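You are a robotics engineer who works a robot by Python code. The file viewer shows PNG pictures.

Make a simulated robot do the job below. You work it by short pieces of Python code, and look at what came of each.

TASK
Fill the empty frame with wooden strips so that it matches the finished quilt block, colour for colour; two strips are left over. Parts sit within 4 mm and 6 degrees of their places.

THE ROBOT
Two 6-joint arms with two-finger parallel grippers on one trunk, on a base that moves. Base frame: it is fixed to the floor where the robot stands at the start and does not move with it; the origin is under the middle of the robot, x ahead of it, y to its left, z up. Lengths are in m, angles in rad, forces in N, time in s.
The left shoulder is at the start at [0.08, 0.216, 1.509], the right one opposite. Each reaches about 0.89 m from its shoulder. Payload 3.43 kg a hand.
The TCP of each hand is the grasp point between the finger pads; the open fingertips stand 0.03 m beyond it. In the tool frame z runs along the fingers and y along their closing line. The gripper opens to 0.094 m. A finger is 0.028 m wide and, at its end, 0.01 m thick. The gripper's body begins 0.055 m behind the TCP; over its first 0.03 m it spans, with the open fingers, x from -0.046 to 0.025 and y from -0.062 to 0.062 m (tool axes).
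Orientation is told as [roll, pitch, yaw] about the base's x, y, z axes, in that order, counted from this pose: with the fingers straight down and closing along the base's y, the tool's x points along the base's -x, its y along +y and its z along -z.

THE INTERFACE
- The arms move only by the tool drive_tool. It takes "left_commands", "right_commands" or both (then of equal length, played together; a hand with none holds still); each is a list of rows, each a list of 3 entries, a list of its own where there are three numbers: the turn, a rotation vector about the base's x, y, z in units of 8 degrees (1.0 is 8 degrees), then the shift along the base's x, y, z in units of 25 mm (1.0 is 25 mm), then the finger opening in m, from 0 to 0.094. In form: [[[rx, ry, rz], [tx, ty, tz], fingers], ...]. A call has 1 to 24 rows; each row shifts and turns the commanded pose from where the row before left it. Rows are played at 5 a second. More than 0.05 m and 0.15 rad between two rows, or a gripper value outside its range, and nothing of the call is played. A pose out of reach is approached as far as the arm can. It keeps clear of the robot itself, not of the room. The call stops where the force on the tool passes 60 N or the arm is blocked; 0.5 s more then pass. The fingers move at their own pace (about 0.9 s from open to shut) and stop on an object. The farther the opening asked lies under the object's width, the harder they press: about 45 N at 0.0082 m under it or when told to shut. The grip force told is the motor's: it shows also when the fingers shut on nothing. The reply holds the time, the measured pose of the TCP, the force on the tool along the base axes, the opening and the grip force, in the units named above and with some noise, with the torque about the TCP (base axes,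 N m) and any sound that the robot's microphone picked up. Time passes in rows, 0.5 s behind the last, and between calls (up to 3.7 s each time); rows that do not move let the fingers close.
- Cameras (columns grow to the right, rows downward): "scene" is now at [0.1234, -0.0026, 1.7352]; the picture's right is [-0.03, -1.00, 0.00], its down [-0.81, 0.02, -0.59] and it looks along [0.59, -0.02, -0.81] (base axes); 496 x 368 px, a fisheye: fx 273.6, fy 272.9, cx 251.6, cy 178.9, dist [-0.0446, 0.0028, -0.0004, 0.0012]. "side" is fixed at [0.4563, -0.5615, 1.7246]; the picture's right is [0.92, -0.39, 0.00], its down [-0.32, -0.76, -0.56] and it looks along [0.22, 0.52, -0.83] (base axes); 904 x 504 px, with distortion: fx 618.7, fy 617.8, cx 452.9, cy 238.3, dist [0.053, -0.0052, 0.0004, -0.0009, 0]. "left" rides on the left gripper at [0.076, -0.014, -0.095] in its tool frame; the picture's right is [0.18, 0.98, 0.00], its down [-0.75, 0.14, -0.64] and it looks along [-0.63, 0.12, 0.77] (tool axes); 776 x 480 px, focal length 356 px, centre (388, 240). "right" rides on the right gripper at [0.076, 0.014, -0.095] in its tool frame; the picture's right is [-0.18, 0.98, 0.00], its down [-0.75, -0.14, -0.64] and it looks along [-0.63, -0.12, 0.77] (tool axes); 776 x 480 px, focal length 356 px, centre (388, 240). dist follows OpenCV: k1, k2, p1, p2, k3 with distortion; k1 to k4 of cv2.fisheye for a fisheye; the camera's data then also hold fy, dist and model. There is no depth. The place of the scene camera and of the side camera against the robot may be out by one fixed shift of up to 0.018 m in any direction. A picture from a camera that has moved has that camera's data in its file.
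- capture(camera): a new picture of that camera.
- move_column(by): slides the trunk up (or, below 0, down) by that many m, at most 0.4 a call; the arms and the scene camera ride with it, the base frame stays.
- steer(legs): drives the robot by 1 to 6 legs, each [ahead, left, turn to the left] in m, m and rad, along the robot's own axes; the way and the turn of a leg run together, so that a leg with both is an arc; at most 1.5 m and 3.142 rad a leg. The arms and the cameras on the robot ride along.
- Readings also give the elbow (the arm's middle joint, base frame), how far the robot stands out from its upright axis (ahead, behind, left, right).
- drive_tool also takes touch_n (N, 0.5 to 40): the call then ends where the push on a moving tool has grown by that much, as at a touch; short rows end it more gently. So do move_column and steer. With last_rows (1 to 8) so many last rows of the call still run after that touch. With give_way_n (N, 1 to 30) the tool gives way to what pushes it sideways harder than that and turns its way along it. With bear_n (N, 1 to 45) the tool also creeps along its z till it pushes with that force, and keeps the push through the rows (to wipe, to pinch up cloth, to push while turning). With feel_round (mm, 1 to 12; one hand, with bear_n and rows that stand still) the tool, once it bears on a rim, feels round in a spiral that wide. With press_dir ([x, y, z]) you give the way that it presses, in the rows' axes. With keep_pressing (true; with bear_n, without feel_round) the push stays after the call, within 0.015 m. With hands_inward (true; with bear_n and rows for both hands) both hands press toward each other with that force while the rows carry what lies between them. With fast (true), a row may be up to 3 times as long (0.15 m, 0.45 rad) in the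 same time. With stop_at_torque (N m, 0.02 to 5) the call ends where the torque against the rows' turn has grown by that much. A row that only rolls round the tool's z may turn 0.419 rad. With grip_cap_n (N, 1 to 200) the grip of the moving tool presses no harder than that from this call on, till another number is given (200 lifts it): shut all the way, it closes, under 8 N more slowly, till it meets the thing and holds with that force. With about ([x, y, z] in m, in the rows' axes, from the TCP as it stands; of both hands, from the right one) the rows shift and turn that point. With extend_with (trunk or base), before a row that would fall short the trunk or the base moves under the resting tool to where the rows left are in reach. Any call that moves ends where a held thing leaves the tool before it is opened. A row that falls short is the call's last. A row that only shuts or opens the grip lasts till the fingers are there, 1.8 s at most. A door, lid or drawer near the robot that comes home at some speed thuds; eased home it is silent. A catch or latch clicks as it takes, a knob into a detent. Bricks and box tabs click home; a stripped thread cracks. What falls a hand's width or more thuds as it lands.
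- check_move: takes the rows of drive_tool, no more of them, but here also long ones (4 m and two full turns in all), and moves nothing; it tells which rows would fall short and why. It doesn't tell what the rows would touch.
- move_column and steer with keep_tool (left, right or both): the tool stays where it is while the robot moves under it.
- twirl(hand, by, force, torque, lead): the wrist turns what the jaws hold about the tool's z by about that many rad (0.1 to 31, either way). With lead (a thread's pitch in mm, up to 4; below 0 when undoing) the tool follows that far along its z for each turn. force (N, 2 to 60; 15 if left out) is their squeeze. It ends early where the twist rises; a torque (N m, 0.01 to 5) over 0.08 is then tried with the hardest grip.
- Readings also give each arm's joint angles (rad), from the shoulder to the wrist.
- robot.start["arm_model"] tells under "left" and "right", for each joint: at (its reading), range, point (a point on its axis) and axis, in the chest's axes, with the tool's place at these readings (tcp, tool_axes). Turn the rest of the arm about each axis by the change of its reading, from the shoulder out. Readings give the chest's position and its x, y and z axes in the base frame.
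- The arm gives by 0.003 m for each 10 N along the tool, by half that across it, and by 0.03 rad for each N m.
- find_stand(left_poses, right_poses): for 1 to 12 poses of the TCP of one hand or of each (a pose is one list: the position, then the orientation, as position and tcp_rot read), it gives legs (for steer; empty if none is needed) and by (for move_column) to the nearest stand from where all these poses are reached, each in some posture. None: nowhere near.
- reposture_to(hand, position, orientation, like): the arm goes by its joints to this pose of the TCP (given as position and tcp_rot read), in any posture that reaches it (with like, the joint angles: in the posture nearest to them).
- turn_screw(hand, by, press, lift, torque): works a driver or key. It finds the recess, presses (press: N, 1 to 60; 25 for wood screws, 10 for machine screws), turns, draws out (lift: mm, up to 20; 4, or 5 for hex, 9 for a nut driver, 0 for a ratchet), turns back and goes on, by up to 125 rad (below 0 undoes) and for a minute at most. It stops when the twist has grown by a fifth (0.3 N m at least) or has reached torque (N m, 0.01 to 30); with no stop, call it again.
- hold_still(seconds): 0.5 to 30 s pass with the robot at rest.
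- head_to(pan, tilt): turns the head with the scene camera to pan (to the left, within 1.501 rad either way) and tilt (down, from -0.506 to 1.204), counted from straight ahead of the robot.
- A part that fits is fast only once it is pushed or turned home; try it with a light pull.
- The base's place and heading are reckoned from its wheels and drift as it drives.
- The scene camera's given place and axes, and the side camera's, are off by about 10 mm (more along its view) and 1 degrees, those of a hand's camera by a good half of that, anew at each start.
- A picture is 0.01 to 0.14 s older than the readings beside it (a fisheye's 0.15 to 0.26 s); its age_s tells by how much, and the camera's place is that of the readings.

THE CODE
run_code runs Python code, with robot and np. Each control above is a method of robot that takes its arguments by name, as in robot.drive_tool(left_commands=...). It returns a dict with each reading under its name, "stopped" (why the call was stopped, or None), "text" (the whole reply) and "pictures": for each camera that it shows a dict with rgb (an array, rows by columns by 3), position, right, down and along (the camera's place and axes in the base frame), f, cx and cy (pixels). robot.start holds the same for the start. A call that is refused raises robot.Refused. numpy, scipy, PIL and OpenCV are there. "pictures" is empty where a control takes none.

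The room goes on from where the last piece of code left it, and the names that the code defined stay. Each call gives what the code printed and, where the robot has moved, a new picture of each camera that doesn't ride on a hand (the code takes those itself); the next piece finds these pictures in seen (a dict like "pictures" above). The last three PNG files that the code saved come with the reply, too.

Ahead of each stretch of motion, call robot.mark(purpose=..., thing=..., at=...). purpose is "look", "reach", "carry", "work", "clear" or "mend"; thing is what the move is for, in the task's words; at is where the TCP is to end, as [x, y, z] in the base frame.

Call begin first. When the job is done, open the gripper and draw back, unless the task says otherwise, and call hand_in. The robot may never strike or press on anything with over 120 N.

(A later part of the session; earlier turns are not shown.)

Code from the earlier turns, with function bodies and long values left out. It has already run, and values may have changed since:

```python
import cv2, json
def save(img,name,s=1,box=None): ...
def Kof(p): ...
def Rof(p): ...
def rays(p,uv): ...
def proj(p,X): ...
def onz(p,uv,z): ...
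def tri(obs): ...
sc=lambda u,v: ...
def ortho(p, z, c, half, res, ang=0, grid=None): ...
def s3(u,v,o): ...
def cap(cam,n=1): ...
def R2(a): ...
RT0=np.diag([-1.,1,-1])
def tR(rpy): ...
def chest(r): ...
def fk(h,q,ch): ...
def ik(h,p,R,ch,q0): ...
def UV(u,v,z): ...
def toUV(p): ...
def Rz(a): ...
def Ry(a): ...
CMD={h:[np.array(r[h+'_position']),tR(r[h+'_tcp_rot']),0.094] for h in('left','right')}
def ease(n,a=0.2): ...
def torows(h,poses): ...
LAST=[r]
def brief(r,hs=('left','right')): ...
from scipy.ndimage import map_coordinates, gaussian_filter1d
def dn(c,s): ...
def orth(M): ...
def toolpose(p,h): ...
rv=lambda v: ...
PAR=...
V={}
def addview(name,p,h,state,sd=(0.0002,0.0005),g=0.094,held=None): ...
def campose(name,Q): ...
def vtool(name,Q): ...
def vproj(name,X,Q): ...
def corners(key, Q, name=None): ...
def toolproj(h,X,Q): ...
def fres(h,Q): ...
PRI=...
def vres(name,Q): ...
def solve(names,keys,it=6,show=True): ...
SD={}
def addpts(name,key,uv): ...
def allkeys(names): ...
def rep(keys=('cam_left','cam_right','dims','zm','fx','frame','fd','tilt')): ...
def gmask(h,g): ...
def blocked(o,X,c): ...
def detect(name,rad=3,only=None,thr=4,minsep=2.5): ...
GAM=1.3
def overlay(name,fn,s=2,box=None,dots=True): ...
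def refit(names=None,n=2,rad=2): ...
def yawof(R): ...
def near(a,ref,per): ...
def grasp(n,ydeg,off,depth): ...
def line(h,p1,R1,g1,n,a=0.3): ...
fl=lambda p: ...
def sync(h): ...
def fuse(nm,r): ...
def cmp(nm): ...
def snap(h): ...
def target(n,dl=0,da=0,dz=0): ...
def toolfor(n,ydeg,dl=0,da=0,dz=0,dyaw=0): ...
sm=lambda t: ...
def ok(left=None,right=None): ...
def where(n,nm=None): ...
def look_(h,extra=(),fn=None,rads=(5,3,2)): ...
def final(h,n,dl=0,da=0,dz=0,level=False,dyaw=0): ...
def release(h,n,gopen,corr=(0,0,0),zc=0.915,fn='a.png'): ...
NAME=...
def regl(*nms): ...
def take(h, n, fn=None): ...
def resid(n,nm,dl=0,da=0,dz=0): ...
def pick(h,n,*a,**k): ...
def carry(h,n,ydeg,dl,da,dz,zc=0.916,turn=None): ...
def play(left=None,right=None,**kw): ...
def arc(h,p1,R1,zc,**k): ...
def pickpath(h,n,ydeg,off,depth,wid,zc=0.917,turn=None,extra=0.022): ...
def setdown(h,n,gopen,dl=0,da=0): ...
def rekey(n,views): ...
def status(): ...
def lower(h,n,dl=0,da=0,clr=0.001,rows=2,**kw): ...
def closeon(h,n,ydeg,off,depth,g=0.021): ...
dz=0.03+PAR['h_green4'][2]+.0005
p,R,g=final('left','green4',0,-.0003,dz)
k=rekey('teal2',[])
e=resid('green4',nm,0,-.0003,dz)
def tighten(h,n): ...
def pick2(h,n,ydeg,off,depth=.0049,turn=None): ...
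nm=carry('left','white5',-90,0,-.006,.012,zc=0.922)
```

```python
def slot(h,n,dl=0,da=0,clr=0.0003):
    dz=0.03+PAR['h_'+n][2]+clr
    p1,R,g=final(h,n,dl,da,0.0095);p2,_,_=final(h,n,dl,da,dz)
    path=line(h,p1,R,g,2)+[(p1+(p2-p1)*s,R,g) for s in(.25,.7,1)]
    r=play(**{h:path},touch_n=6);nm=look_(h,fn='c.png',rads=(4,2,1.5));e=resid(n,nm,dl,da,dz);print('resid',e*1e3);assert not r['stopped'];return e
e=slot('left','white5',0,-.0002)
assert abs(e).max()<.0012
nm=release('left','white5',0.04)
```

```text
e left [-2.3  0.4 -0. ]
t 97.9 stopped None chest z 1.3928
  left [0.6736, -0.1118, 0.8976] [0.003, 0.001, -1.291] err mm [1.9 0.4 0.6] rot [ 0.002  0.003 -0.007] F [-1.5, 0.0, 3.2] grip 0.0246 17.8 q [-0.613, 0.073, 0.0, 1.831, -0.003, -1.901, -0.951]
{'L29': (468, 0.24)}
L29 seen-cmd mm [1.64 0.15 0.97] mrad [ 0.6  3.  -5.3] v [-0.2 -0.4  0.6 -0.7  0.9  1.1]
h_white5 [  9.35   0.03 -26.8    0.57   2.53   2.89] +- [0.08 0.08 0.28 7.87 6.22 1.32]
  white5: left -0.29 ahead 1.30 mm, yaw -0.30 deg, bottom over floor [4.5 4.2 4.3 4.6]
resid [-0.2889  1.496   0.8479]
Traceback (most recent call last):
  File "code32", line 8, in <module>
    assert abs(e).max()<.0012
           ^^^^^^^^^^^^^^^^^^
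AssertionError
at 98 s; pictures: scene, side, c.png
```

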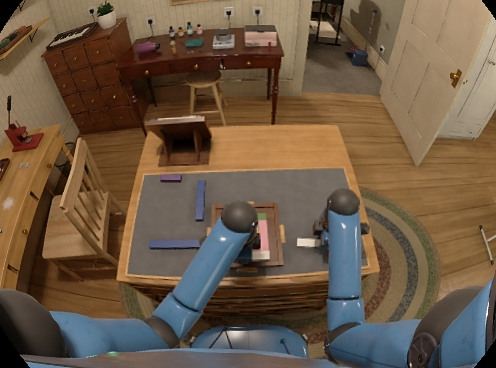

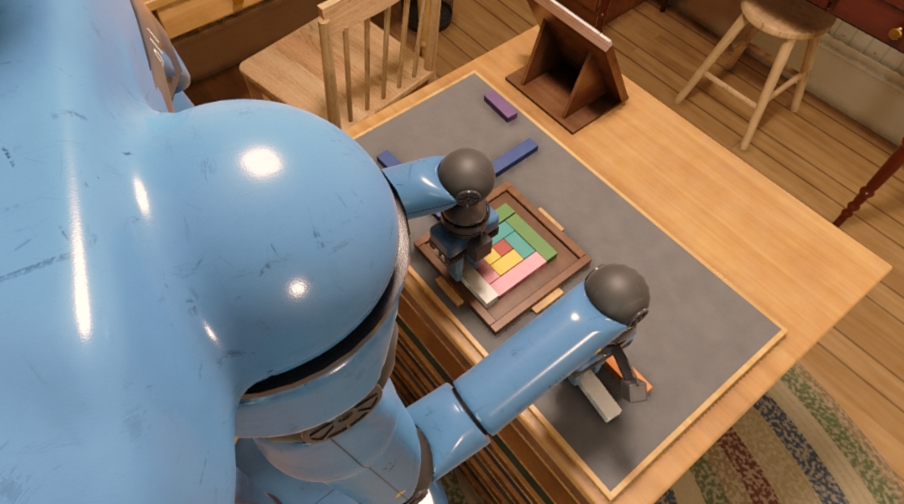

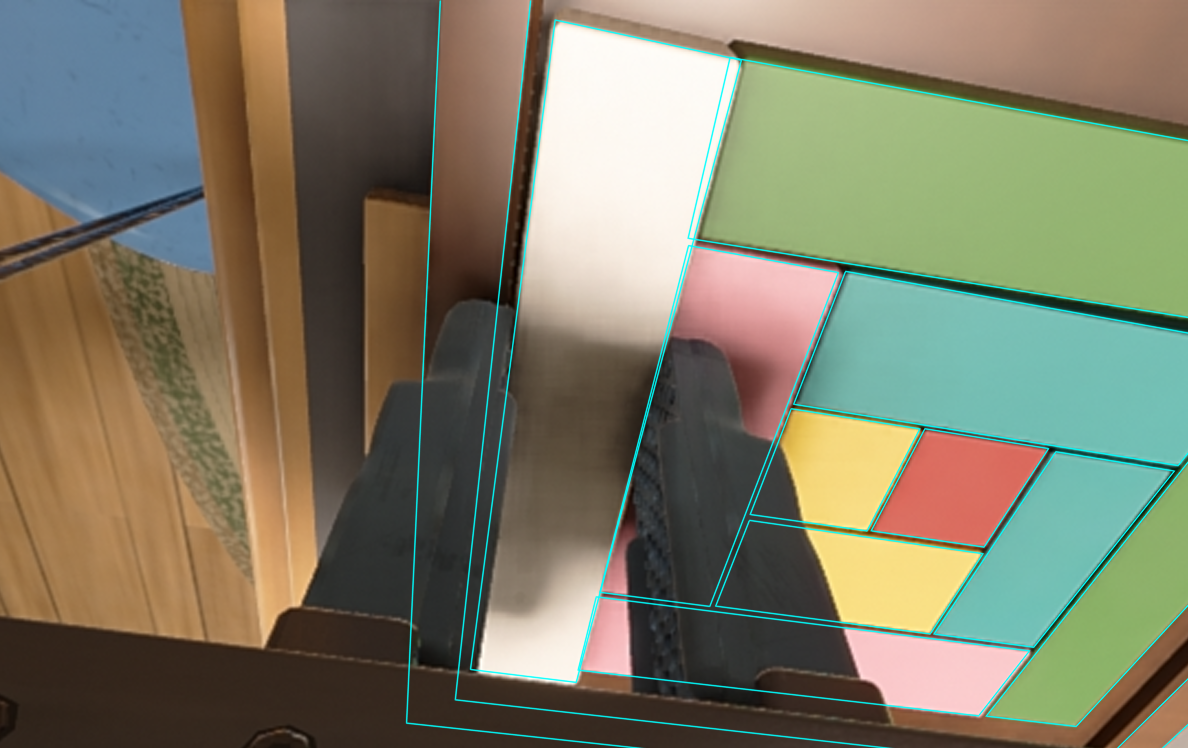

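```python
ks=[rekey(n,['L29']) for n in('green5','pink3','pink4')]
nm=release('left','white5',0.033,(0,-.0007,.0012))
regl('L29',nm);status()
```

```text
e left [-0.7  0.6  1. ]
t 100.1 stopped None chest z 1.3928
  left [0.6721, -0.1129, 0.9133] [0.005, 0.001, -1.291] err mm [-0.6 -0.6 -1.7] rot [ 0.002 -0.002 -0.001] F [0.3, -0.4, -0.7] grip 0.0327 0.0 q [-0.616, 0.08, 0.0, 1.873, -0.003, -1.95, -0.948]
{'L30': (505, 0.24)}
L30 seen-cmd mm [-0.39 -0.87 -1.28] mrad [ 0.8 -3.8  0.9] v [-0.   0.1  0.6 -1.  -0.5  1.8]
  white5: left -0.65 ahead 0.40 mm, yaw -0.29 deg, bottom over floor [-0.  -0.1 -0.  -0. ]
{'S0': (792, 0.07), 'L0': (373, 0.13), 'L1': (403, 0.12), 'L2': (197, 0.16), 'R2': (494, 0.1), 'L3': (610, 0.11), 'R3': (332, 0.14), 'L4': (386, 0.15), 'R4': (187, 0.25), 'L6': (246, 0.21), 'R6': (67, 0.2), 'R7': (421, 0.13), 'R8': (376, 0.14), 'R9': (555, 0.17), 'R10': (174, 0.27), 'L7': (238, 0.1), 'R11': (155, 0.15), 'L8': (288, 0.09), 'L9': (279, 0.14), 'L10': (314, 0.18), 'L11': (418, 0.24), 'L12': (377, 0.13), 'L13': (507, 0.19), 'L14': (240, 0.18), 'L15': (469, 0.16), 'L16': (499, 0.22), 'L17': (503, 0.18), 'L18': (135, 0.13), 'L19': (425, 0.13), 'L20': (377, 0.16), 'L21': (475, 0.15), 'L22': (141, 0.27), 'R12': (745, 0.14), 'R13': (738, 0.13), 'R14': (787, 0.16), 'R15': (152, 0.13), 'R16': (627, 0.12), 'R17': (596, 0.11), 'R18': (661, 0.13), 'R19': (131, 0.09), 'L23': (630, 0.13), 'R20': (121, 0.1), 'L24': (624, 0.13), 'L25': (688, 0.16), 'L26': (260, 0.2), 'L27': (209, 0.16), 'L28': (511, 0.19), 'L29': (476, 0.12), 'L30': (506, 0.16)}
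cam_left [-7.29  4.15  3.38 -9.92  4.07  0.64  0.15] +- [0.17 0.1  0.22 0.57 0.47 0.48 1.05]
cam_right [-3.4   1.29  9.88 12.04  5.53  6.52 -0.77] +- [0.22 0.14 0.25 0.69 0.59 0.56 1.18]
dims [24.79 15.06 25.99] +- [0.02 0.05 0.02]
zm [841.43] +- [0.21]
fx [13.48  0.92  0.37] +- [0.13 0.14 0.29]
frame [749.45 -98.81 288.95] +- [0.11 0.1  0.6 ]
fd [ 92.76 105.24   9.98  16.65] +- [0.06 0.06 0.06 0.07]
tilt [0.2  0.31] +- [0.25 0.24]
  yel1: left -0.07 ahead 0.38 mm, yaw 0.17 deg, bottom over floor [-0. -0. -0. -0.]
  yel2: left -0.35 ahead 0.68 mm, yaw 0.05 deg, bottom over floor [-0. -0. -0. -0.]
  teal2: left -0.38 ahead 0.01 mm, yaw 0.29 deg, bottom over floor [-0. -0. -0. -0.]
  teal3: left -0.36 ahead 0.46 mm, yaw -0.02 deg, bottom over floor [-0. -0. -0. -0.]
  pink3: left -0.47 ahead 0.56 mm, yaw -0.14 deg, bottom over floor [-0. -0. -0. -0.]
  pink4: left -0.60 ahead 0.65 mm, yaw 0.14 deg, bottom over floor [-0.1 -0.  -0.  -0. ]
  green4: left -0.11 ahead 0.56 mm, yaw 0.15 deg, bottom over floor [-0.  0. -0. -0.]
  green5: left 0.53 ahead 0.41 mm, yaw 1.12 deg, bottom over floor [-0.  0.  0. -0.]
  white5: left -0.56 ahead 0.39 mm, yaw -0.35 deg, bottom over floor [-0.  -0.1 -0.1 -0. ]
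at 100 s; pictures: scene, side, a.png
```

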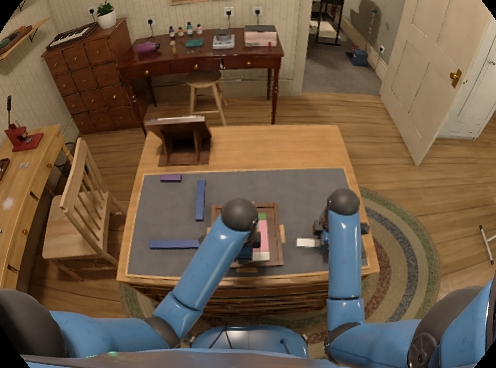

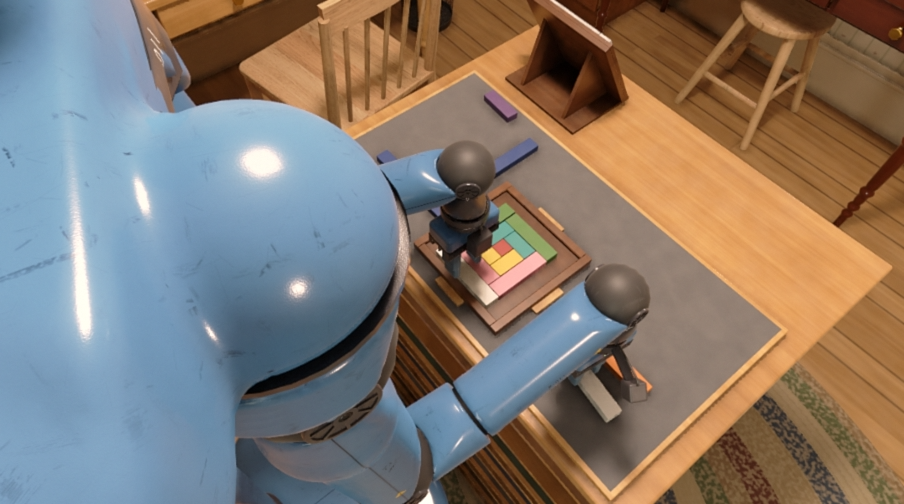

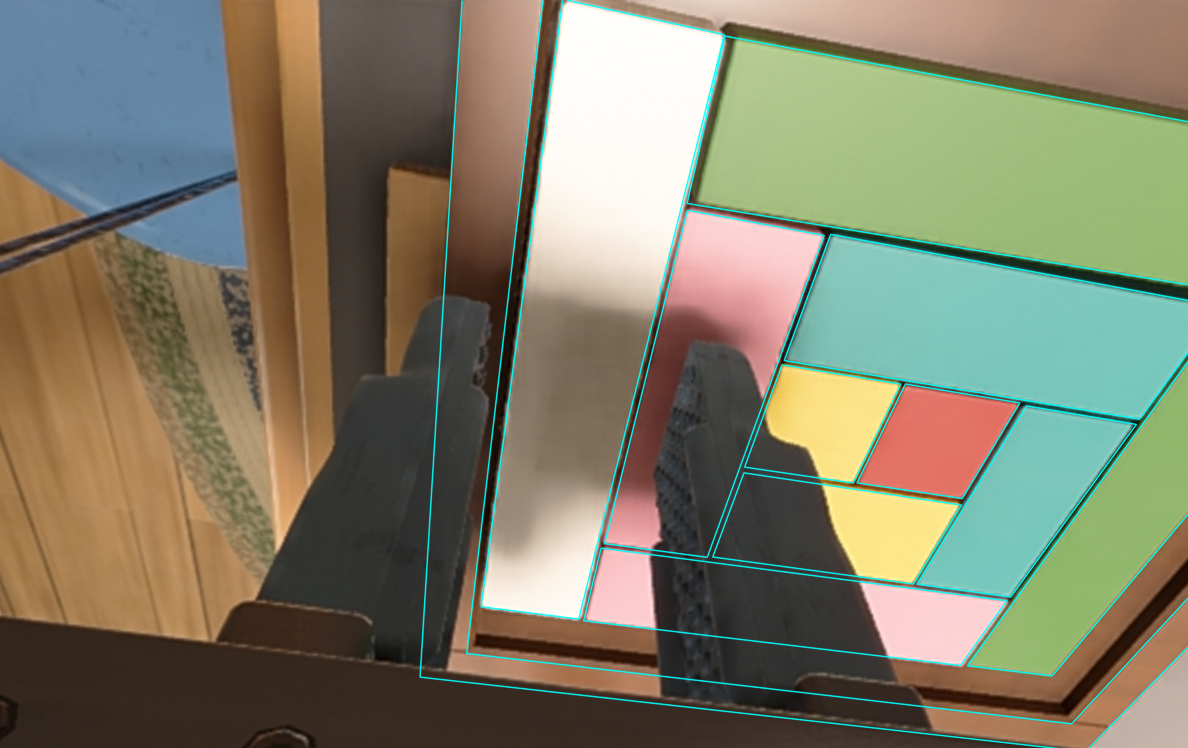

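```python
CMD['right'][:2]=vtool('R20',PAR)
gl=grasp('blue6',0,0,-.0005)
pL=arc('left',gl[0],gl[1],0.917,g=0.041,up=0)
p,R=toolfor('white6',0,-.0055,0,.012);pR=[tuple(CMD['right'])]*1+arc('right',p,R,0.921)
ok(pL,pR);print(len(pL),len(pR))
robot.mark(purpose='carry',thing=NAME['white6'],at=fl(toolfor('white6',0,dz=.0055)[0]))
r=play(pL,pR);b=look_('left',[],'b.png');nm=look_('right',fn='c.png',rads=(5,2,1.5))
```

```text
17 19
   e left [-1.2 -0.2 -0.4]
   e right [ 1.7  0.3 -0. ]
t 104.2 stopped None chest z 1.3928
  left [0.8344, 0.0773, 0.8863] [-0.005, 0.005, 0.299] err mm [ 1.4 -0.4 -0.2] rot [-0.006  0.003 -0.001] F [-0.1, 0.0, -0.9] grip 0.0408 0.1 q [-0.147, 0.482, 0.0, 1.215, 0.005, -1.7, 0.173]
  right [0.7618, -0.1814, 0.9035] [0.0, 0.001, 0.293] err mm [-0.4  0.9 -0.5] rot [-0.     0.001  0.003] F [-0.1, 0.4, -1.3] grip 0.0247 17.5 q [-0.319, 0.124, 0.0, 1.787, 0.003, -1.913, 0.302]
{'L31': (101, 0.41)}
L31 seen-cmd mm [ 1.23  0.1  -0.45] mrad [-5.8  3.1 -0.1] v [ 0.4  0.3 -0.6 -0.  -0.2  0.3]
{'R21': (682, 0.15)}
R21 seen-cmd mm [-1.03 -0.07 -0.19] mrad [2.1 2.1 4.2] v [-0.1 -0.3  1.   1.7  1.1  0.2]
h_white6 [  0.25  -0.07 -25.58  -1.41   1.47  -0.84] +- [0.66 0.08 0.26 7.87 5.64 1.36]
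  white6: left -5.43 ahead 0.58 mm, yaw 0.23 deg, bottom over floor [12.  11.5 11.5 12. ]
at 104 s; pictures: scene, side, b.png, c.png
```

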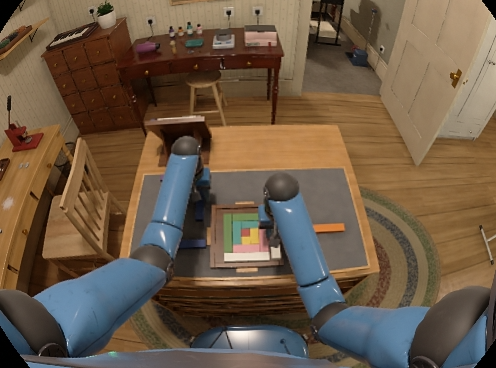

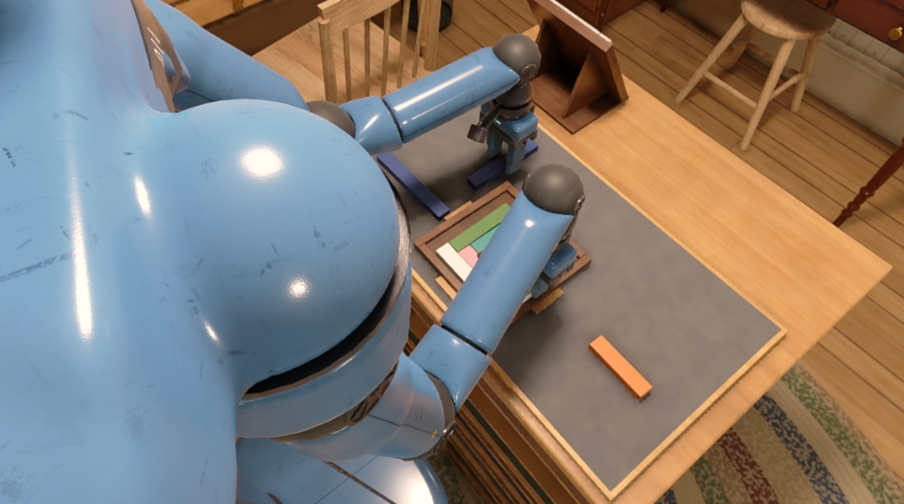

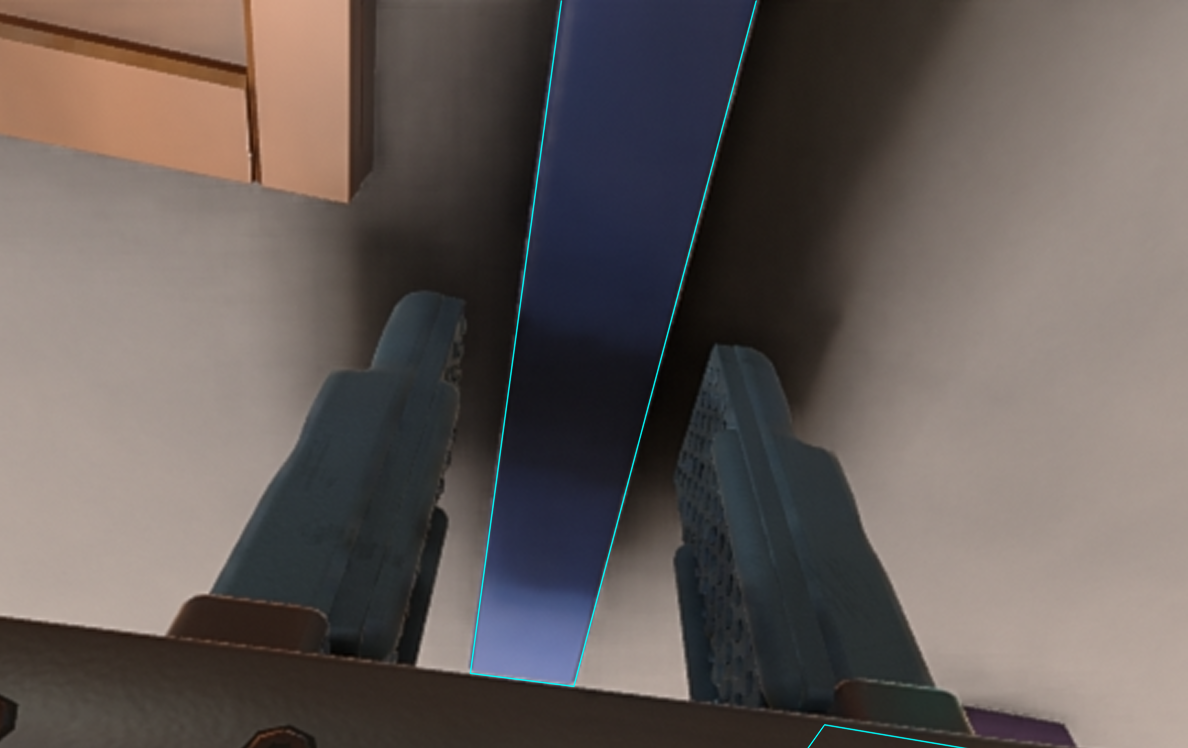

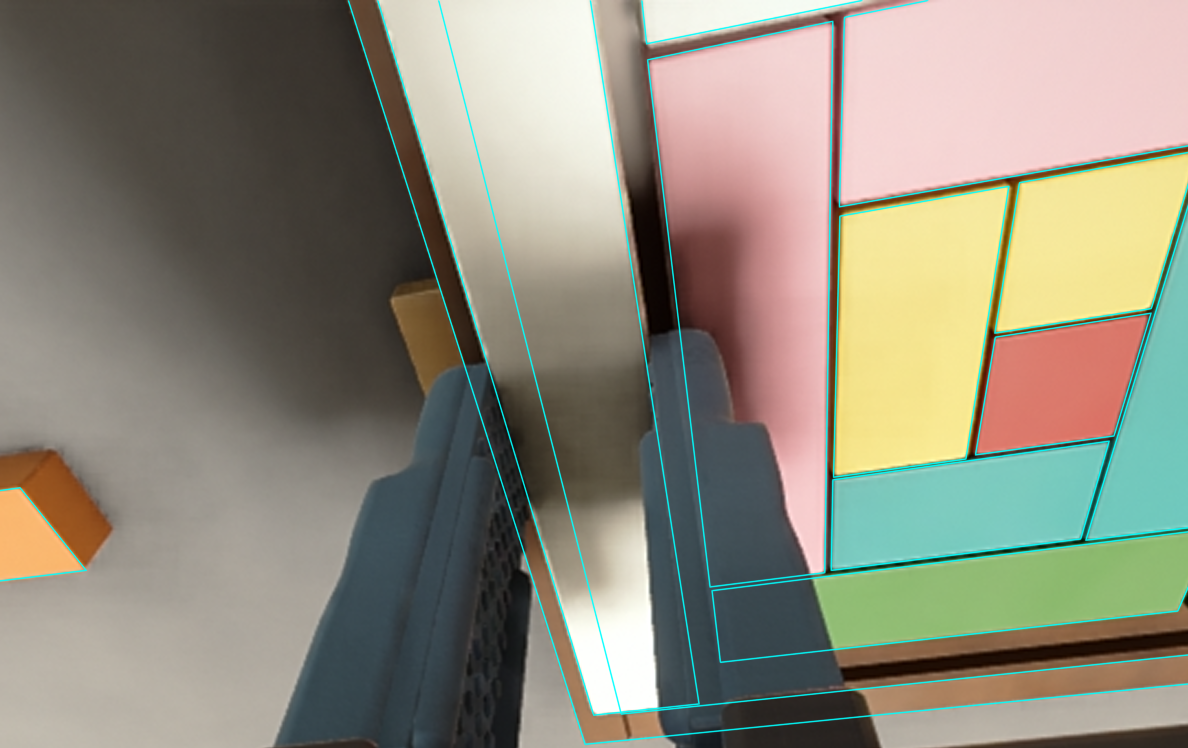

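```python
e=slot('right','white6',-.0006,.0001,clr=.0009)
F=LAST[-1]['right_contact_force']
assert abs(e).max()<.0012 and F[2]<1.3
nm=release('right','white6',0.034)
```

```text
e right [ 0.7  0.2 -0.2]
t 105.5 stopped None chest z 1.3928
  right [0.7591, -0.1776, 0.897] [0.003, 0.001, 0.285] err mm [-0.2  0.3 -0.3] rot [ 0.    -0.    -0.005] F [-0.2, -1.1, 1.6] grip 0.0247 17.6 q [-0.332, 0.122, 0.0, 1.77, 0.003, -1.894, 0.321]
{'R22': (617, 0.26)}
R22 seen-cmd mm [-0.23 -0.35  0.2 ] mrad [ 0.4  1.  -4.7] v [-0.6  0.   0.1  0.4  0.8 -0.2]
h_white6 [  0.28  -0.07 -25.57  -1.41   0.98  -0.88] +- [0.68 0.08 0.26 7.88 5.7  1.36]
  white6: left -0.83 ahead -0.26 mm, yaw -0.27 deg, bottom over floor [5.7 5.2 5.2 5.8]
resid [-0.2331 -0.3595  0.1524]
Traceback (most recent call last):
  File "code35", line 4, in <module>
    assert abs(e).max()<.0012 and F[2]<1.3
           ^^^^^^^^^^^^^^^^^^^^^^^^^^^^^^^
AssertionError
at 106 s; pictures: scene, side, c.png
```

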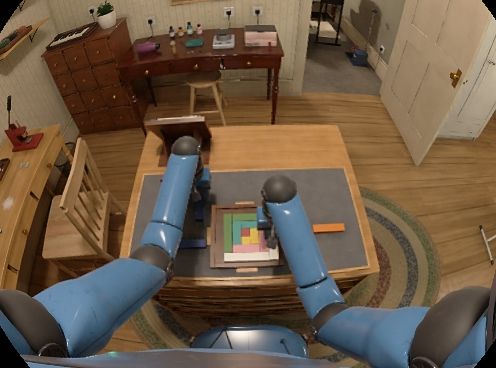

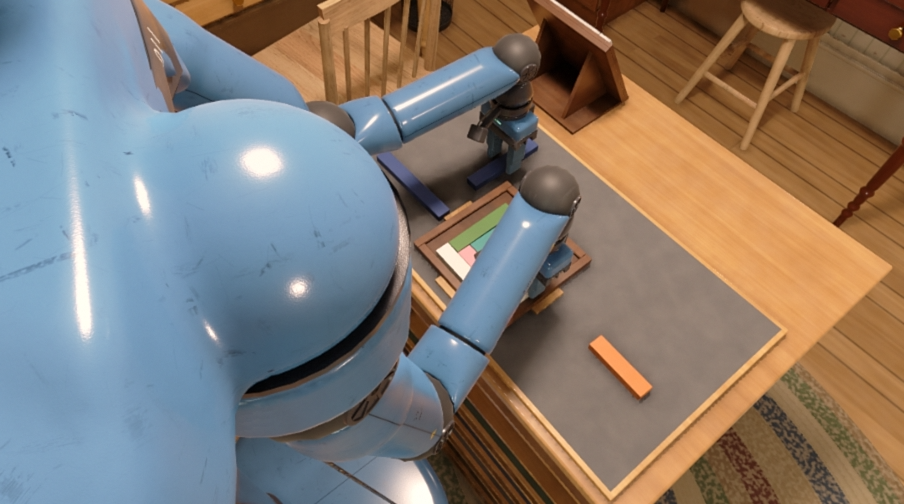

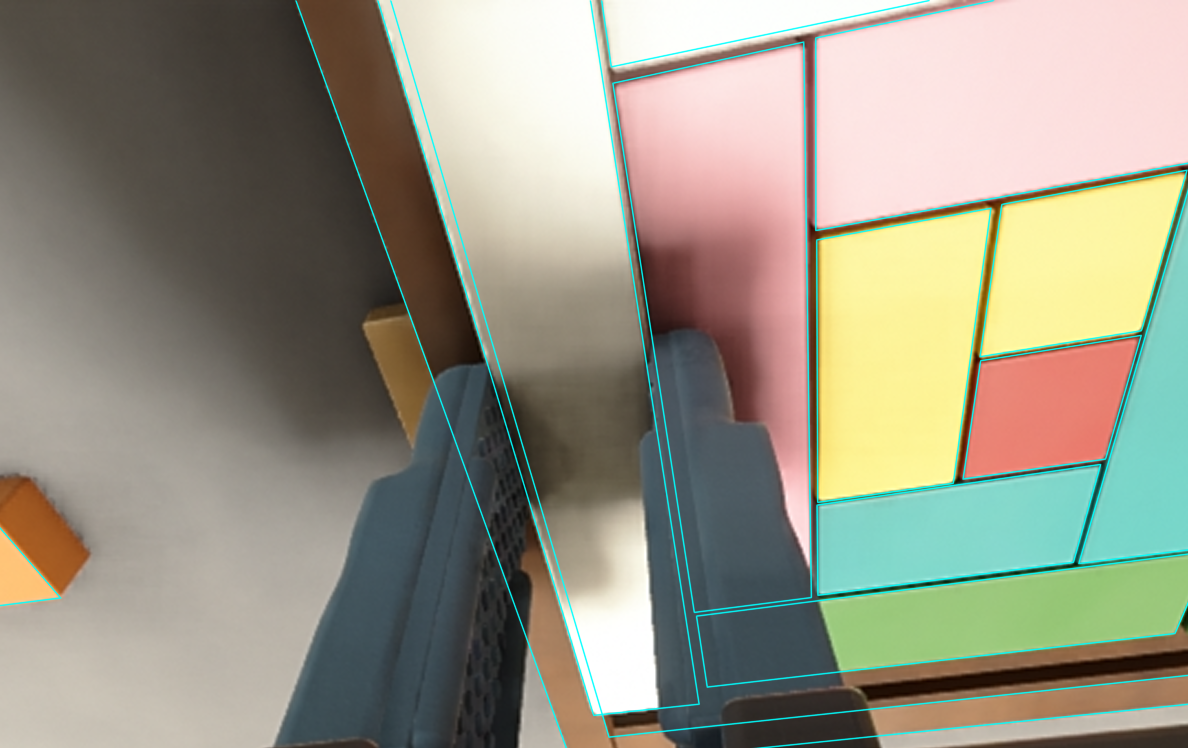

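```python
ks=[rekey(n,['R22']) for n in('pink4',)]
nm=release('right','white6',0.033,(0,0,.0008))
regl('R22',nm);status()
save(V[nm]['p']['rgb'],'b.png',3,(200,0,600,340))
```

```text
e right [ 0.5 -0.1 -0. ]
t 107.7 stopped None chest z 1.3928
  right [0.7589, -0.1779, 0.915] [0.003, 0.001, 0.285] err mm [-0.1  0.3  0. ] rot [ 0.    -0.001 -0.   ] F [0.1, -0.7, 0.5] grip 0.0328 0.0 q [-0.33, 0.133, 0.0, 1.817, 0.003, -1.95, 0.321]
{'R23': (733, 0.17)}
R23 seen-cmd mm [-0.24 -0.97  1.05] mrad [ 0.9 -0.7  0.2] v [-0.5 -0.7  0.6  1.   0.8  1.3]
  white6: left -0.50 ahead 0.13 mm, yaw 0.23 deg, bottom over floor [-0.1 -0.  -0.  -0.1]
{'S0': (792, 0.07), 'L0': (373, 0.13), 'L1': (403, 0.12), 'L2': (197, 0.17), 'R2': (494, 0.1), 'L3': (610, 0.11), 'R3': (332, 0.14), 'L4': (386, 0.15), 'R4': (187, 0.24), 'L6': (246, 0.2), 'R6': (67, 0.21), 'R7': (421, 0.14), 'R8': (376, 0.14), 'R9': (555, 0.17), 'R10': (174, 0.26), 'L7': (238, 0.1), 'R11': (155, 0.15), 'L8': (288, 0.09), 'L9': (279, 0.14), 'L10': (314, 0.18), 'L11': (418, 0.24), 'L12': (377, 0.13), 'L13': (507, 0.2), 'L14': (240, 0.18), 'L15': (469, 0.17), 'L16': (499, 0.21), 'L17': (503, 0.19), 'L18': (135, 0.13), 'L19': (425, 0.13), 'L20': (377, 0.17), 'L21': (475, 0.17), 'L22': (141, 0.27), 'R12': (745, 0.14), 'R13': (738, 0.13), 'R14': (787, 0.17), 'R15': (152, 0.14), 'R16': (627, 0.11), 'R17': (596, 0.1), 'R18': (661, 0.13), 'R19': (131, 0.09), 'L23': (630, 0.13), 'R20': (121, 0.09), 'L24': (624, 0.13), 'L25': (688, 0.15), 'L26': (260, 0.19), 'L27': (209, 0.16), 'L28': (511, 0.17), 'L29': (476, 0.12), 'L30': (506, 0.18), 'L31': (101, 0.41), 'R21': (658, 0.1), 'R22': (667, 0.11), 'R23': (698, 0.11)}
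cam_left [-7.31  4.16  3.46 -9.83  4.05  0.66  0.26] +- [0.17 0.1  0.21 0.56 0.47 0.47 1.04]
cam_right [-3.26  1.28  9.8  12.2   5.11  6.44 -0.02] +- [0.21 0.13 0.24 0.63 0.56 0.53 1.12]
dims [24.78 15.06 25.98] +- [0.02 0.05 0.02]
zm [841.35] +- [0.21]
fx [13.48  0.93  0.44] +- [0.13 0.14 0.29]
frame [749.42 -98.79 289.02] +- [0.11 0.1  0.58]
fd [ 92.75 105.23   9.97  16.66] +- [0.06 0.06 0.06 0.07]
tilt [0.22 0.32] +- [0.25 0.24]
  yel1: left -0.09 ahead 0.45 mm, yaw 0.12 deg, bottom over floor [-0. -0. -0. -0.]
  yel2: left -0.30 ahead 0.65 mm, yaw -0.01 deg, bottom over floor [-0.  -0.  -0.1 -0. ]
  teal2: left -0.40 ahead 0.01 mm, yaw 0.18 deg, bottom over floor [-0. -0. -0. -0.]
  teal3: left -0.38 ahead 0.57 mm, yaw -0.04 deg, bottom over floor [-0. -0. -0. -0.]
  pink3: left -0.58 ahead 0.48 mm, yaw -0.30 deg, bottom over floor [-0.1 -0.  -0.  -0.1]
  pink4: left -0.47 ahead 0.84 mm, yaw 0.11 deg, bottom over floor [-0.1 -0.  -0.  -0.1]
  green4: left -0.09 ahead 0.55 mm, yaw 0.14 deg, bottom over floor [-0. -0. -0. -0.]
  green5: left 0.47 ahead 1.50 mm, yaw 0.98 deg, bottom over floor [-0. -0.  0. -0.]
  white5: left -0.59 ahead 0.57 mm, yaw -0.08 deg, bottom over floor [-0.  -0.1 -0.1 -0. ]
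  white6: left -0.62 ahead 0.19 mm, yaw 0.05 deg, bottom over floor [-0.1 -0.  -0.  -0.1]
at 108 s; pictures: scene, side, a.png, b.png
```

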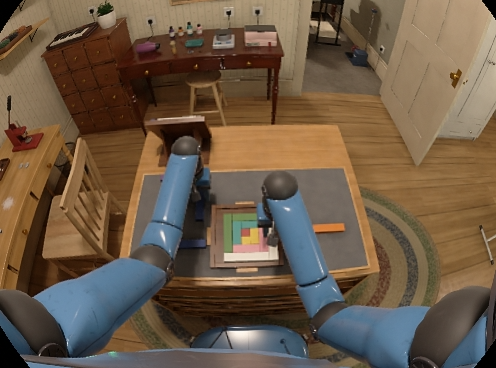

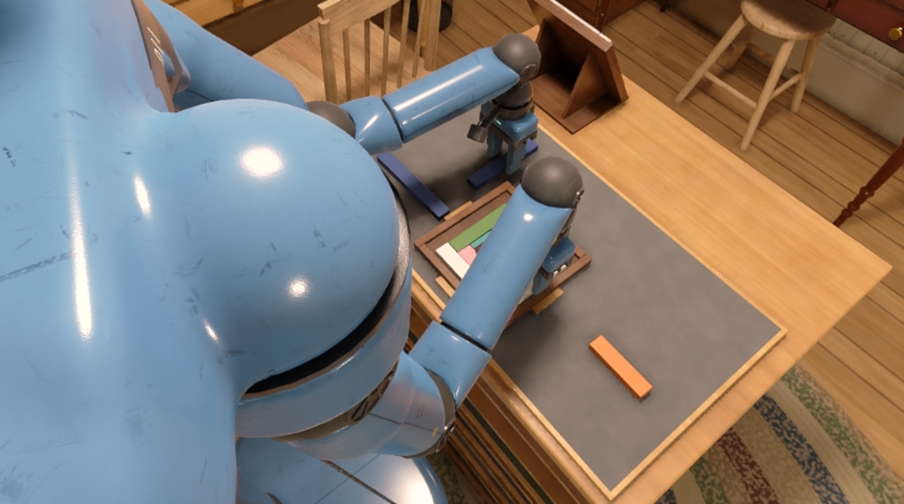

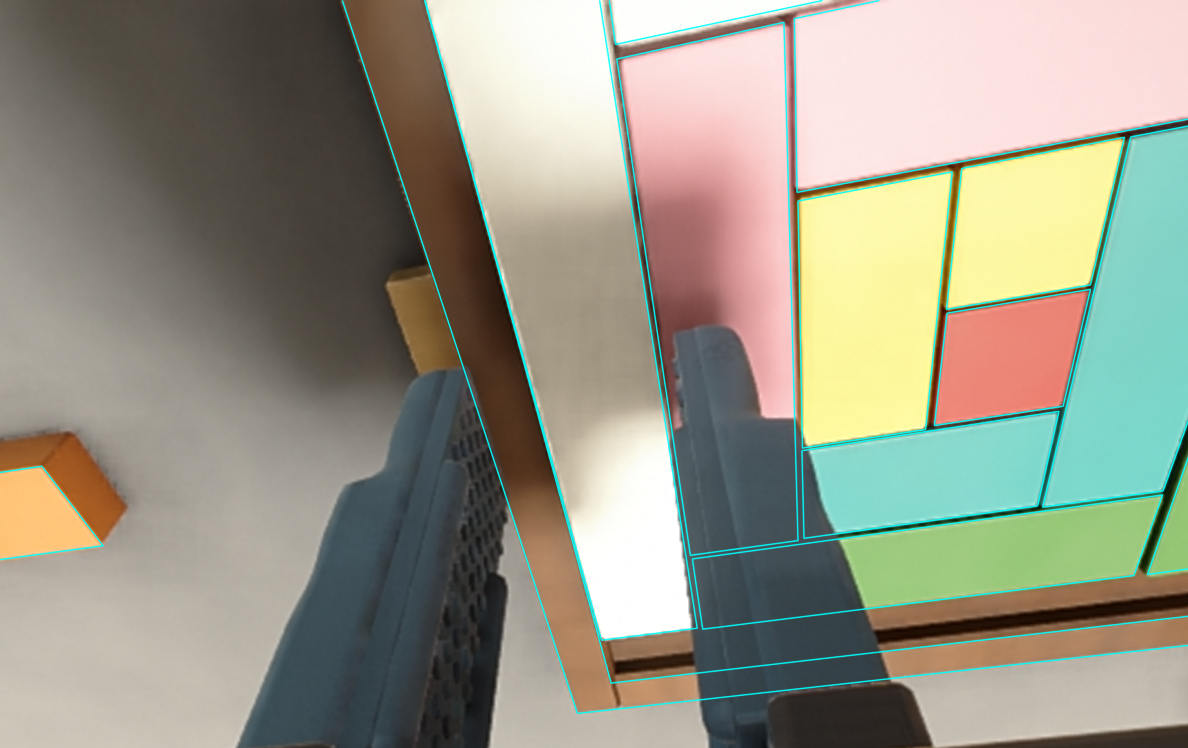

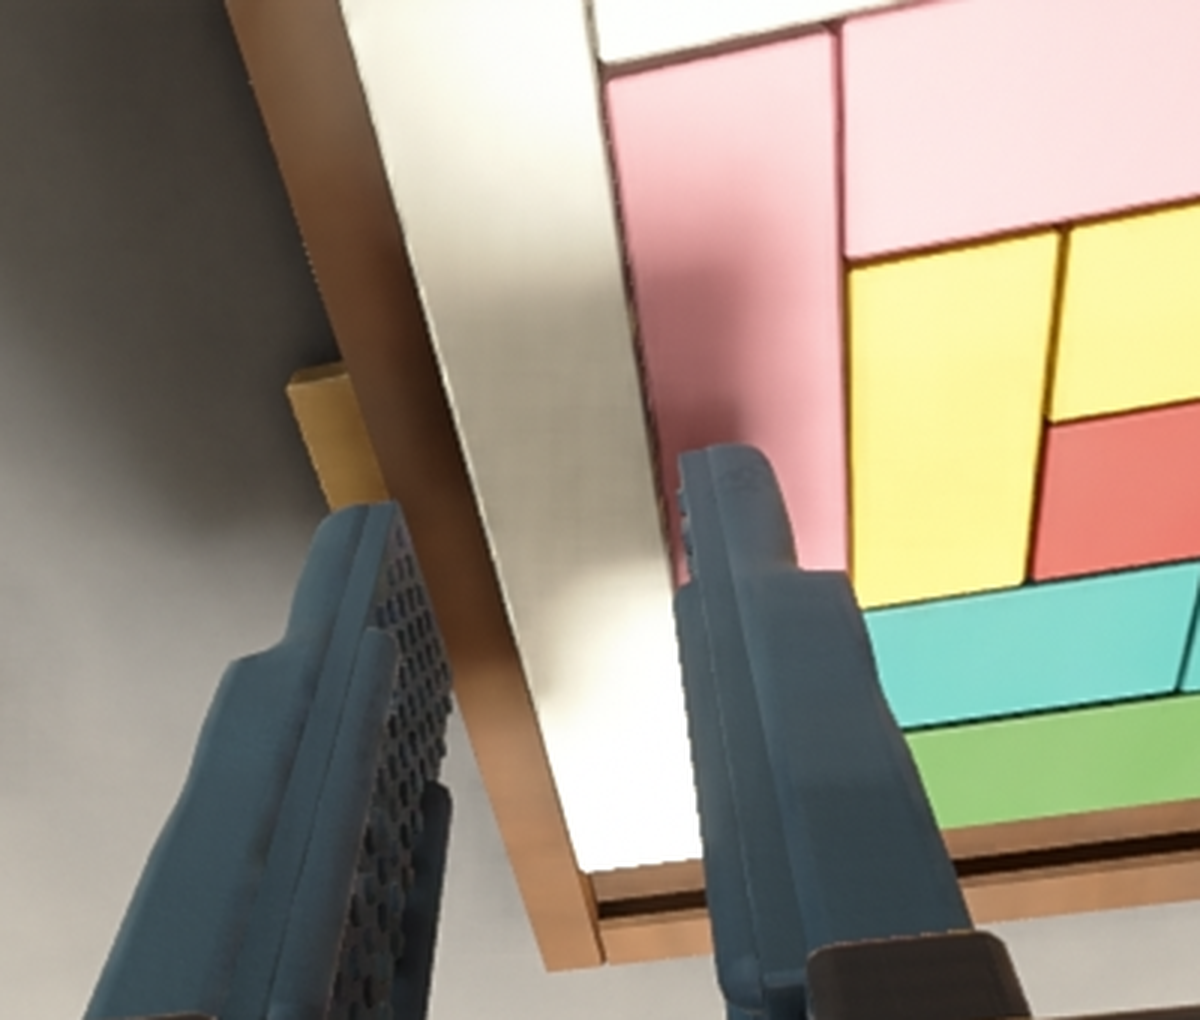

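```python
pk=UV(0.78,-0.57,0.955)
pR=line('right',pk,CMD['right'][1],0.094,8);pL=closeon('left','blue6',0,0,.0044);ok(pL,pR)
robot.mark(purpose='reach',thing=NAME['blue6'],at=fl(pL[-1][0]))
r=play(pL,pR);take('left','blue6','b.png');tighten('left','blue6')
assert r['left_grasp_force']>10 and r['left_grip_width']>.024 and .0027<.03+PAR['h_blue6'][2]<.006
nm=carry('left','blue6',90,0,.007,.012,zc=0.922)
```

```text
e left [ 0.1 -0.1 -0.9]
   e right [ 0.4 -1.1  0.9]
t 109.8 stopped None chest z 1.3928
  left [0.8327, 0.0787, 0.882] [-0.004, -0.003, 0.299] err mm [-1.4  0.8 -0. ] rot [-0.003 -0.004 -0.   ] F [0.3, 0.0, -0.1] grip 0.0244 17.6 q [-0.147, 0.473, 0.0, 1.216, 0.005, -1.682, 0.171]
  right [0.9092, -0.3303, 0.9548] [0.008, 0.004, 0.286] err mm [ 1.1 -0.5 -0.2] rot [0.003 0.004 0.001] F [0.2, 1.1, 0.0] grip 0.0941 0.0 q [0.126, 0.391, 0.0, 1.574, 0.007, -1.969, -0.133]
{'L32': (65, 0.19)}
take blue6 [  0.81   0.   -26.24] -0.19
h_blue6 [  0.82  -0.2  -26.13   0.72   2.57   3.53] +- [1.   0.12 0.29 7.96 7.68 2.7 ]
   e left [-0.9 -0.1 -0.3]
t 114.2 stopped None chest z 1.3928
  left [0.8352, -0.0861, 0.9044] [0.007, 0.002, 1.859] err mm [1.2 1.8 0.2] rot [-0.004  0.006  0.001] F [0.6, 0.2, -0.4] grip 0.0244 17.3 q [-0.464, 0.504, 0.0, 1.234, 0.003, -1.742, 2.051]
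{'L33': (371, 0.24)}
L33 seen-cmd mm [1.35 0.07 0.52] mrad [-3.7  5.9  3. ] v [-0.2 -0.6  0.   0.1  0.   0.7]
h_blue6 [  0.82   0.02 -26.15   0.53   4.65   1.77] +- [1.   0.08 0.29 7.95 7.7  1.37]
  blue6: left -0.30 ahead 7.18 mm, yaw 0.16 deg, bottom over floor [12.5 11.5 11.7 12.7]
at 114 s; pictures: scene, side, b.png, c.png
```

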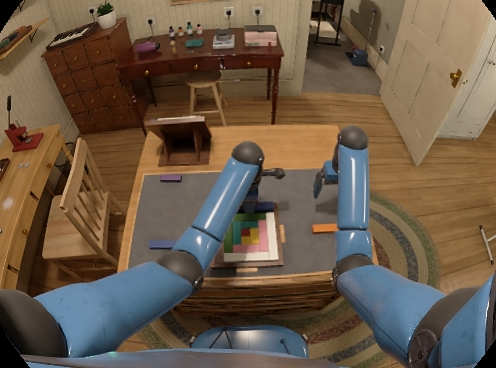

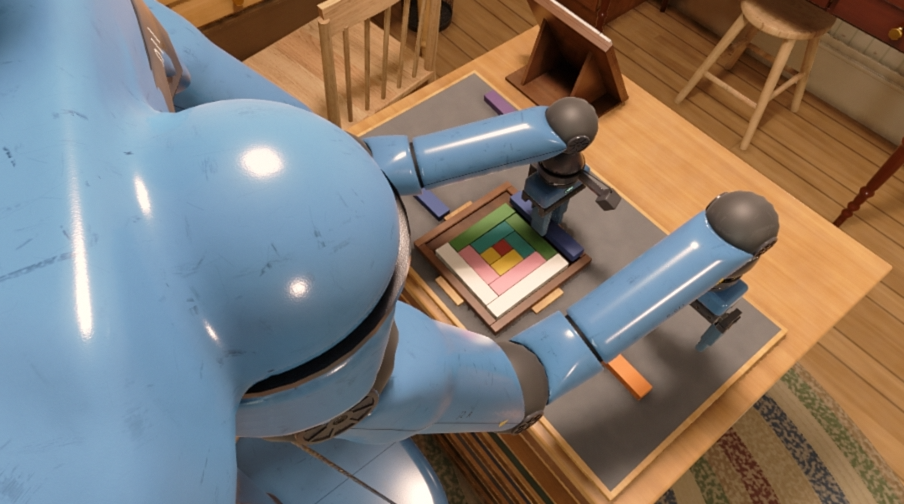

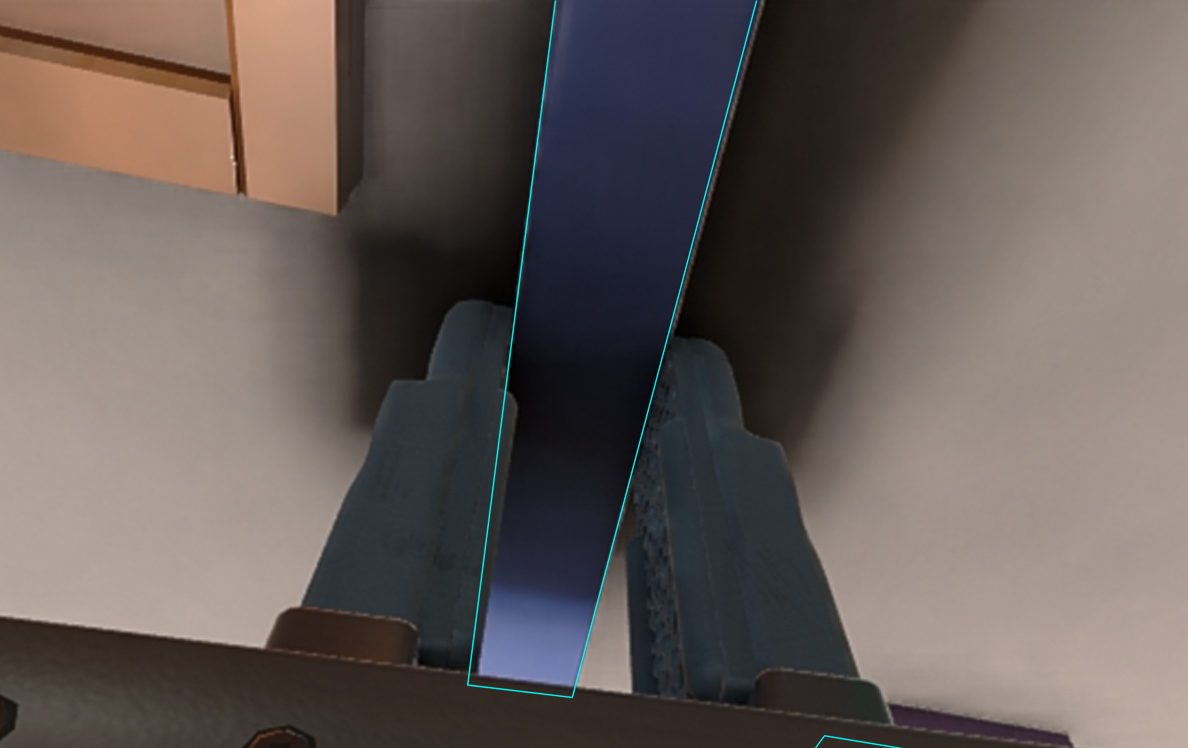

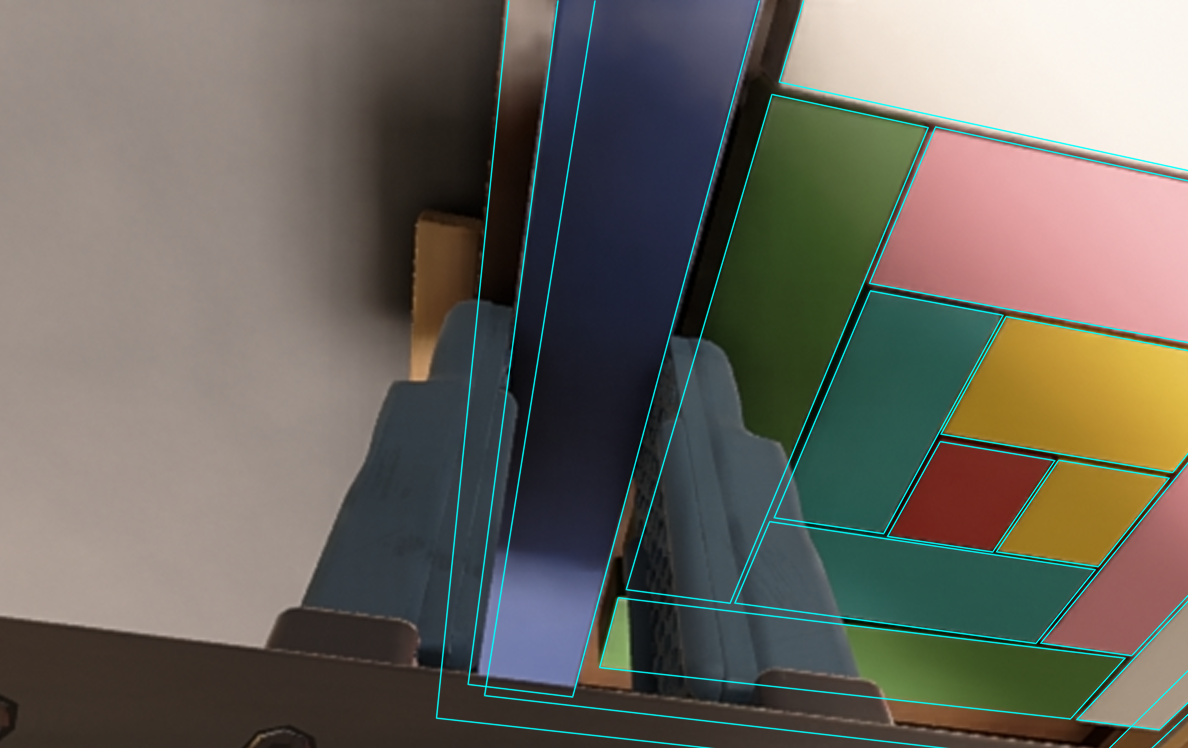

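```python
def detect(name,rad=3,only=None,thr=4,minsep=2.5):
    v=V[name];img=v['p']['rgb'].astype(np.float32);Hh,Ww=img.shape[:2];o,Rc,_=campose(name,PAR)
    mask=gmask(v['h'],v['g']) if v['h'] else v.get('mask',np.zeros((Hh,Ww),np.uint8))
    keys=list(v['state'].values());C={k:corners(k,PAR,name) for k in keys+['fo','fi']}
    E=[]
    for key,c in C.items():
        cen=c.mean(0);vis=[]
        for i in range(4):
            j=(i+1)%4;m=(c[i]+c[j]+c[i+4]+c[j+4])/4;vis.append(((m-cen)@(o-m)>0)!=(key=='fi'))
        ed=[(i,(i+1)%4,1.) for i in range(4)]+[(i+4,(i+1)%4+4,.5) for i in range(4) if vis[i]]
        if key not in('fo','fi'): ed+=[(i,i+4,.7) for i in range(4) if vis[i] or vis[i-1]]
        for i,j,wt in ed:
            tt=np.linspace(0,1,200);X=c[i]+tt[:,None]*(c[j]-c[i]);u=vproj(name,X,PAR)
            ins=((X-o)@Rc[2]>0.03)&(u[:,0]>0)&(u[:,0]<Ww)&(u[:,1]>0)&(u[:,1]<Hh)
            if ins.sum()<2: continue
            a,b=u[ins][[0,-1]];t0,t1=tt[ins][[0,-1]];Lp=np.linalg.norm(b-a)
            if Lp<7: continue
            n=int(min(40,max(2,Lp/4)));e=min(.3,3/Lp+.02);t=t0+(t1-t0)*np.linspace(e,1-e,n);X=c[i]+t[:,None]*(c[j]-c[i]);uv=vproj(name,X,PAR)
            ok=(uv[:,0]>rad+2)&(uv[:,0]<Ww-rad-3)&(uv[:,1]>rad+2)&(uv[:,1]<Hh-rad-3)
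            ok[ok]=mask[uv[ok,1].astype(int),uv[ok,0].astype(int)]==0
            if not ok.any(): continue
            for k2 in keys+(['fo'] if key[0]=='p' and key!='p_red' else []):
                if k2!=key: ok&=~blocked(o,X,C[k2])
            if key.startswith(('f_white','f_blue')): ok&=X[:,2]>C['fo'][0,2]
            if ok.sum()<2: continue
            E.append((key,i,j,wt,t[ok],uv[ok],(b-a)/Lp))
    v['obs']=[]
    for ei,(key,i,j,wt,t,uv,d) in enumerate(E):
        if only and key not in only: continue
        nn=np.array([d[1],-d[0]]);lo=np.full(len(t),-rad*1.);hi=-lo.copy();ok=np.ones(len(t),bool)
        for e2,(k2,_,_,_,_,uv2,d2) in enumerate(E):
            if e2==ei or abs(d@d2)<0.9: continue
            n2=np.array([d2[1],-d2[0]]);s=((uv2[0]-uv)@n2)/(nn@n2);al=(uv-uv2[0])@d2;ins=(al>-6)&(al<(uv2[-1]-uv2[0])@d2+6)
            ok&=~(ins&(abs(s)<minsep));hi=np.where(ins&(s>0),np.minimum(hi,s*.55),hi);lo=np.where(ins&(s<0),np.maximum(lo,s*.55),lo)
        ss=np.arange(-rad-1.5,rad+1.51,.25)
        pp=uv[:,None,None]+ss[None,:,None,None]*nn+np.array([-1.5,-.5,.5,1.5])[None,None,:,None]*d
        pr=np.stack([map_coordinates(img[...,ch],[pp[...,1],pp[...,0]],order=1,mode='nearest').mean(2) for ch in range(3)],-1)
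        pr=255*(pr/255)**GAM
        gr=np.linalg.norm(gaussian_filter1d(pr,2,axis=1,order=1,mode='nearest'),axis=2)*4
        gm=np.where((ss>=lo[:,None])&(ss<=hi[:,None]),gr,-1);k=np.clip(gm.argmax(1),1,len(ss)-2);ar=np.arange(len(t))
        g0,g1,g2=gr[ar,k-1],gr[ar,k],gr[ar,k+1];ok&=(g1>=g0)&(g1>=g2)&(g1>thr)
        s=ss[k]+.25*.5*(g0-g2)/np.minimum(g0-2*g1+g2,-1e-6)
        if ok.sum()<2: continue
        t=t[ok];ia=np.zeros((len(t),8));ib=ia.copy();ia[:,i]=1-t;ia[:,j]=t;ib[:,i]=.98-t;ib[:,j]=t+.02
        v['obs'].append((key,ia,ib,uv[ok]+s[ok,None]*nn,np.full(len(t),wt*min(1.5,3/np.sqrt(len(t))))))
    mg={}
    for o_ in v['obs']: mg.setdefault(o_[0],[]).append(o_[1:])
    v['obs']=[(k,)+tuple(np.concatenate(x) for x in zip(*l)) for k,l in mg.items()]
for rad in(4,2):
    for k in('L31','L32'): detect(k,rad);solve([k],['v_'+k],3)
t,Rt=vtool('L32',PAR);d=(Rt@RT0).T@(np.r_[PAR['p_blue6'][:2],PAR['zm'][0]+.015]-t);print(d*1e3,SD['p_blue6'])
PAR['h_blue6'][[0,2]]=d[[0,2]];PRI['h_blue6'][0][[0,2]]=d[[0,2]];where('blue6',nm)
def xcheck(key,nm,fn):
    c=corners(key,PAR,nm);p=cap('side',3);s=8;im=cv2.resize(p['rgb'],None,fx=s,fy=s,interpolation=cv2.INTER_CUBIC)
    for cc in(c,corners('fi',PAR)):
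        u=(vproj('S0',cc[:4],PAR)+.5)*s-.5;cv2.polylines(im,[(u*16).astype(np.int32)],True,(0,255,255),1,cv2.LINE_AA,4)
    save(im,fn,1,[410*s,175*s,600*s,335*s])
xcheck('h_blue6',nm,'a.png');save(cap('right')['rgb'],'b.png',1.3)
```

```text
{'L31': (229, 0.13)}
{'L32': (201, 0.1)}
{'L31': (236, 0.14)}
{'L32': (202, 0.09)}
[  0.7951  -0.1807 -26.204 ] [0.0001 0.0001 0.0012]
  blue6: left -0.32 ahead 7.18 mm, yaw 0.16 deg, bottom over floor [12.5 11.5 11.7 12.7]
at 114 s; pictures: a.png, b.png
```

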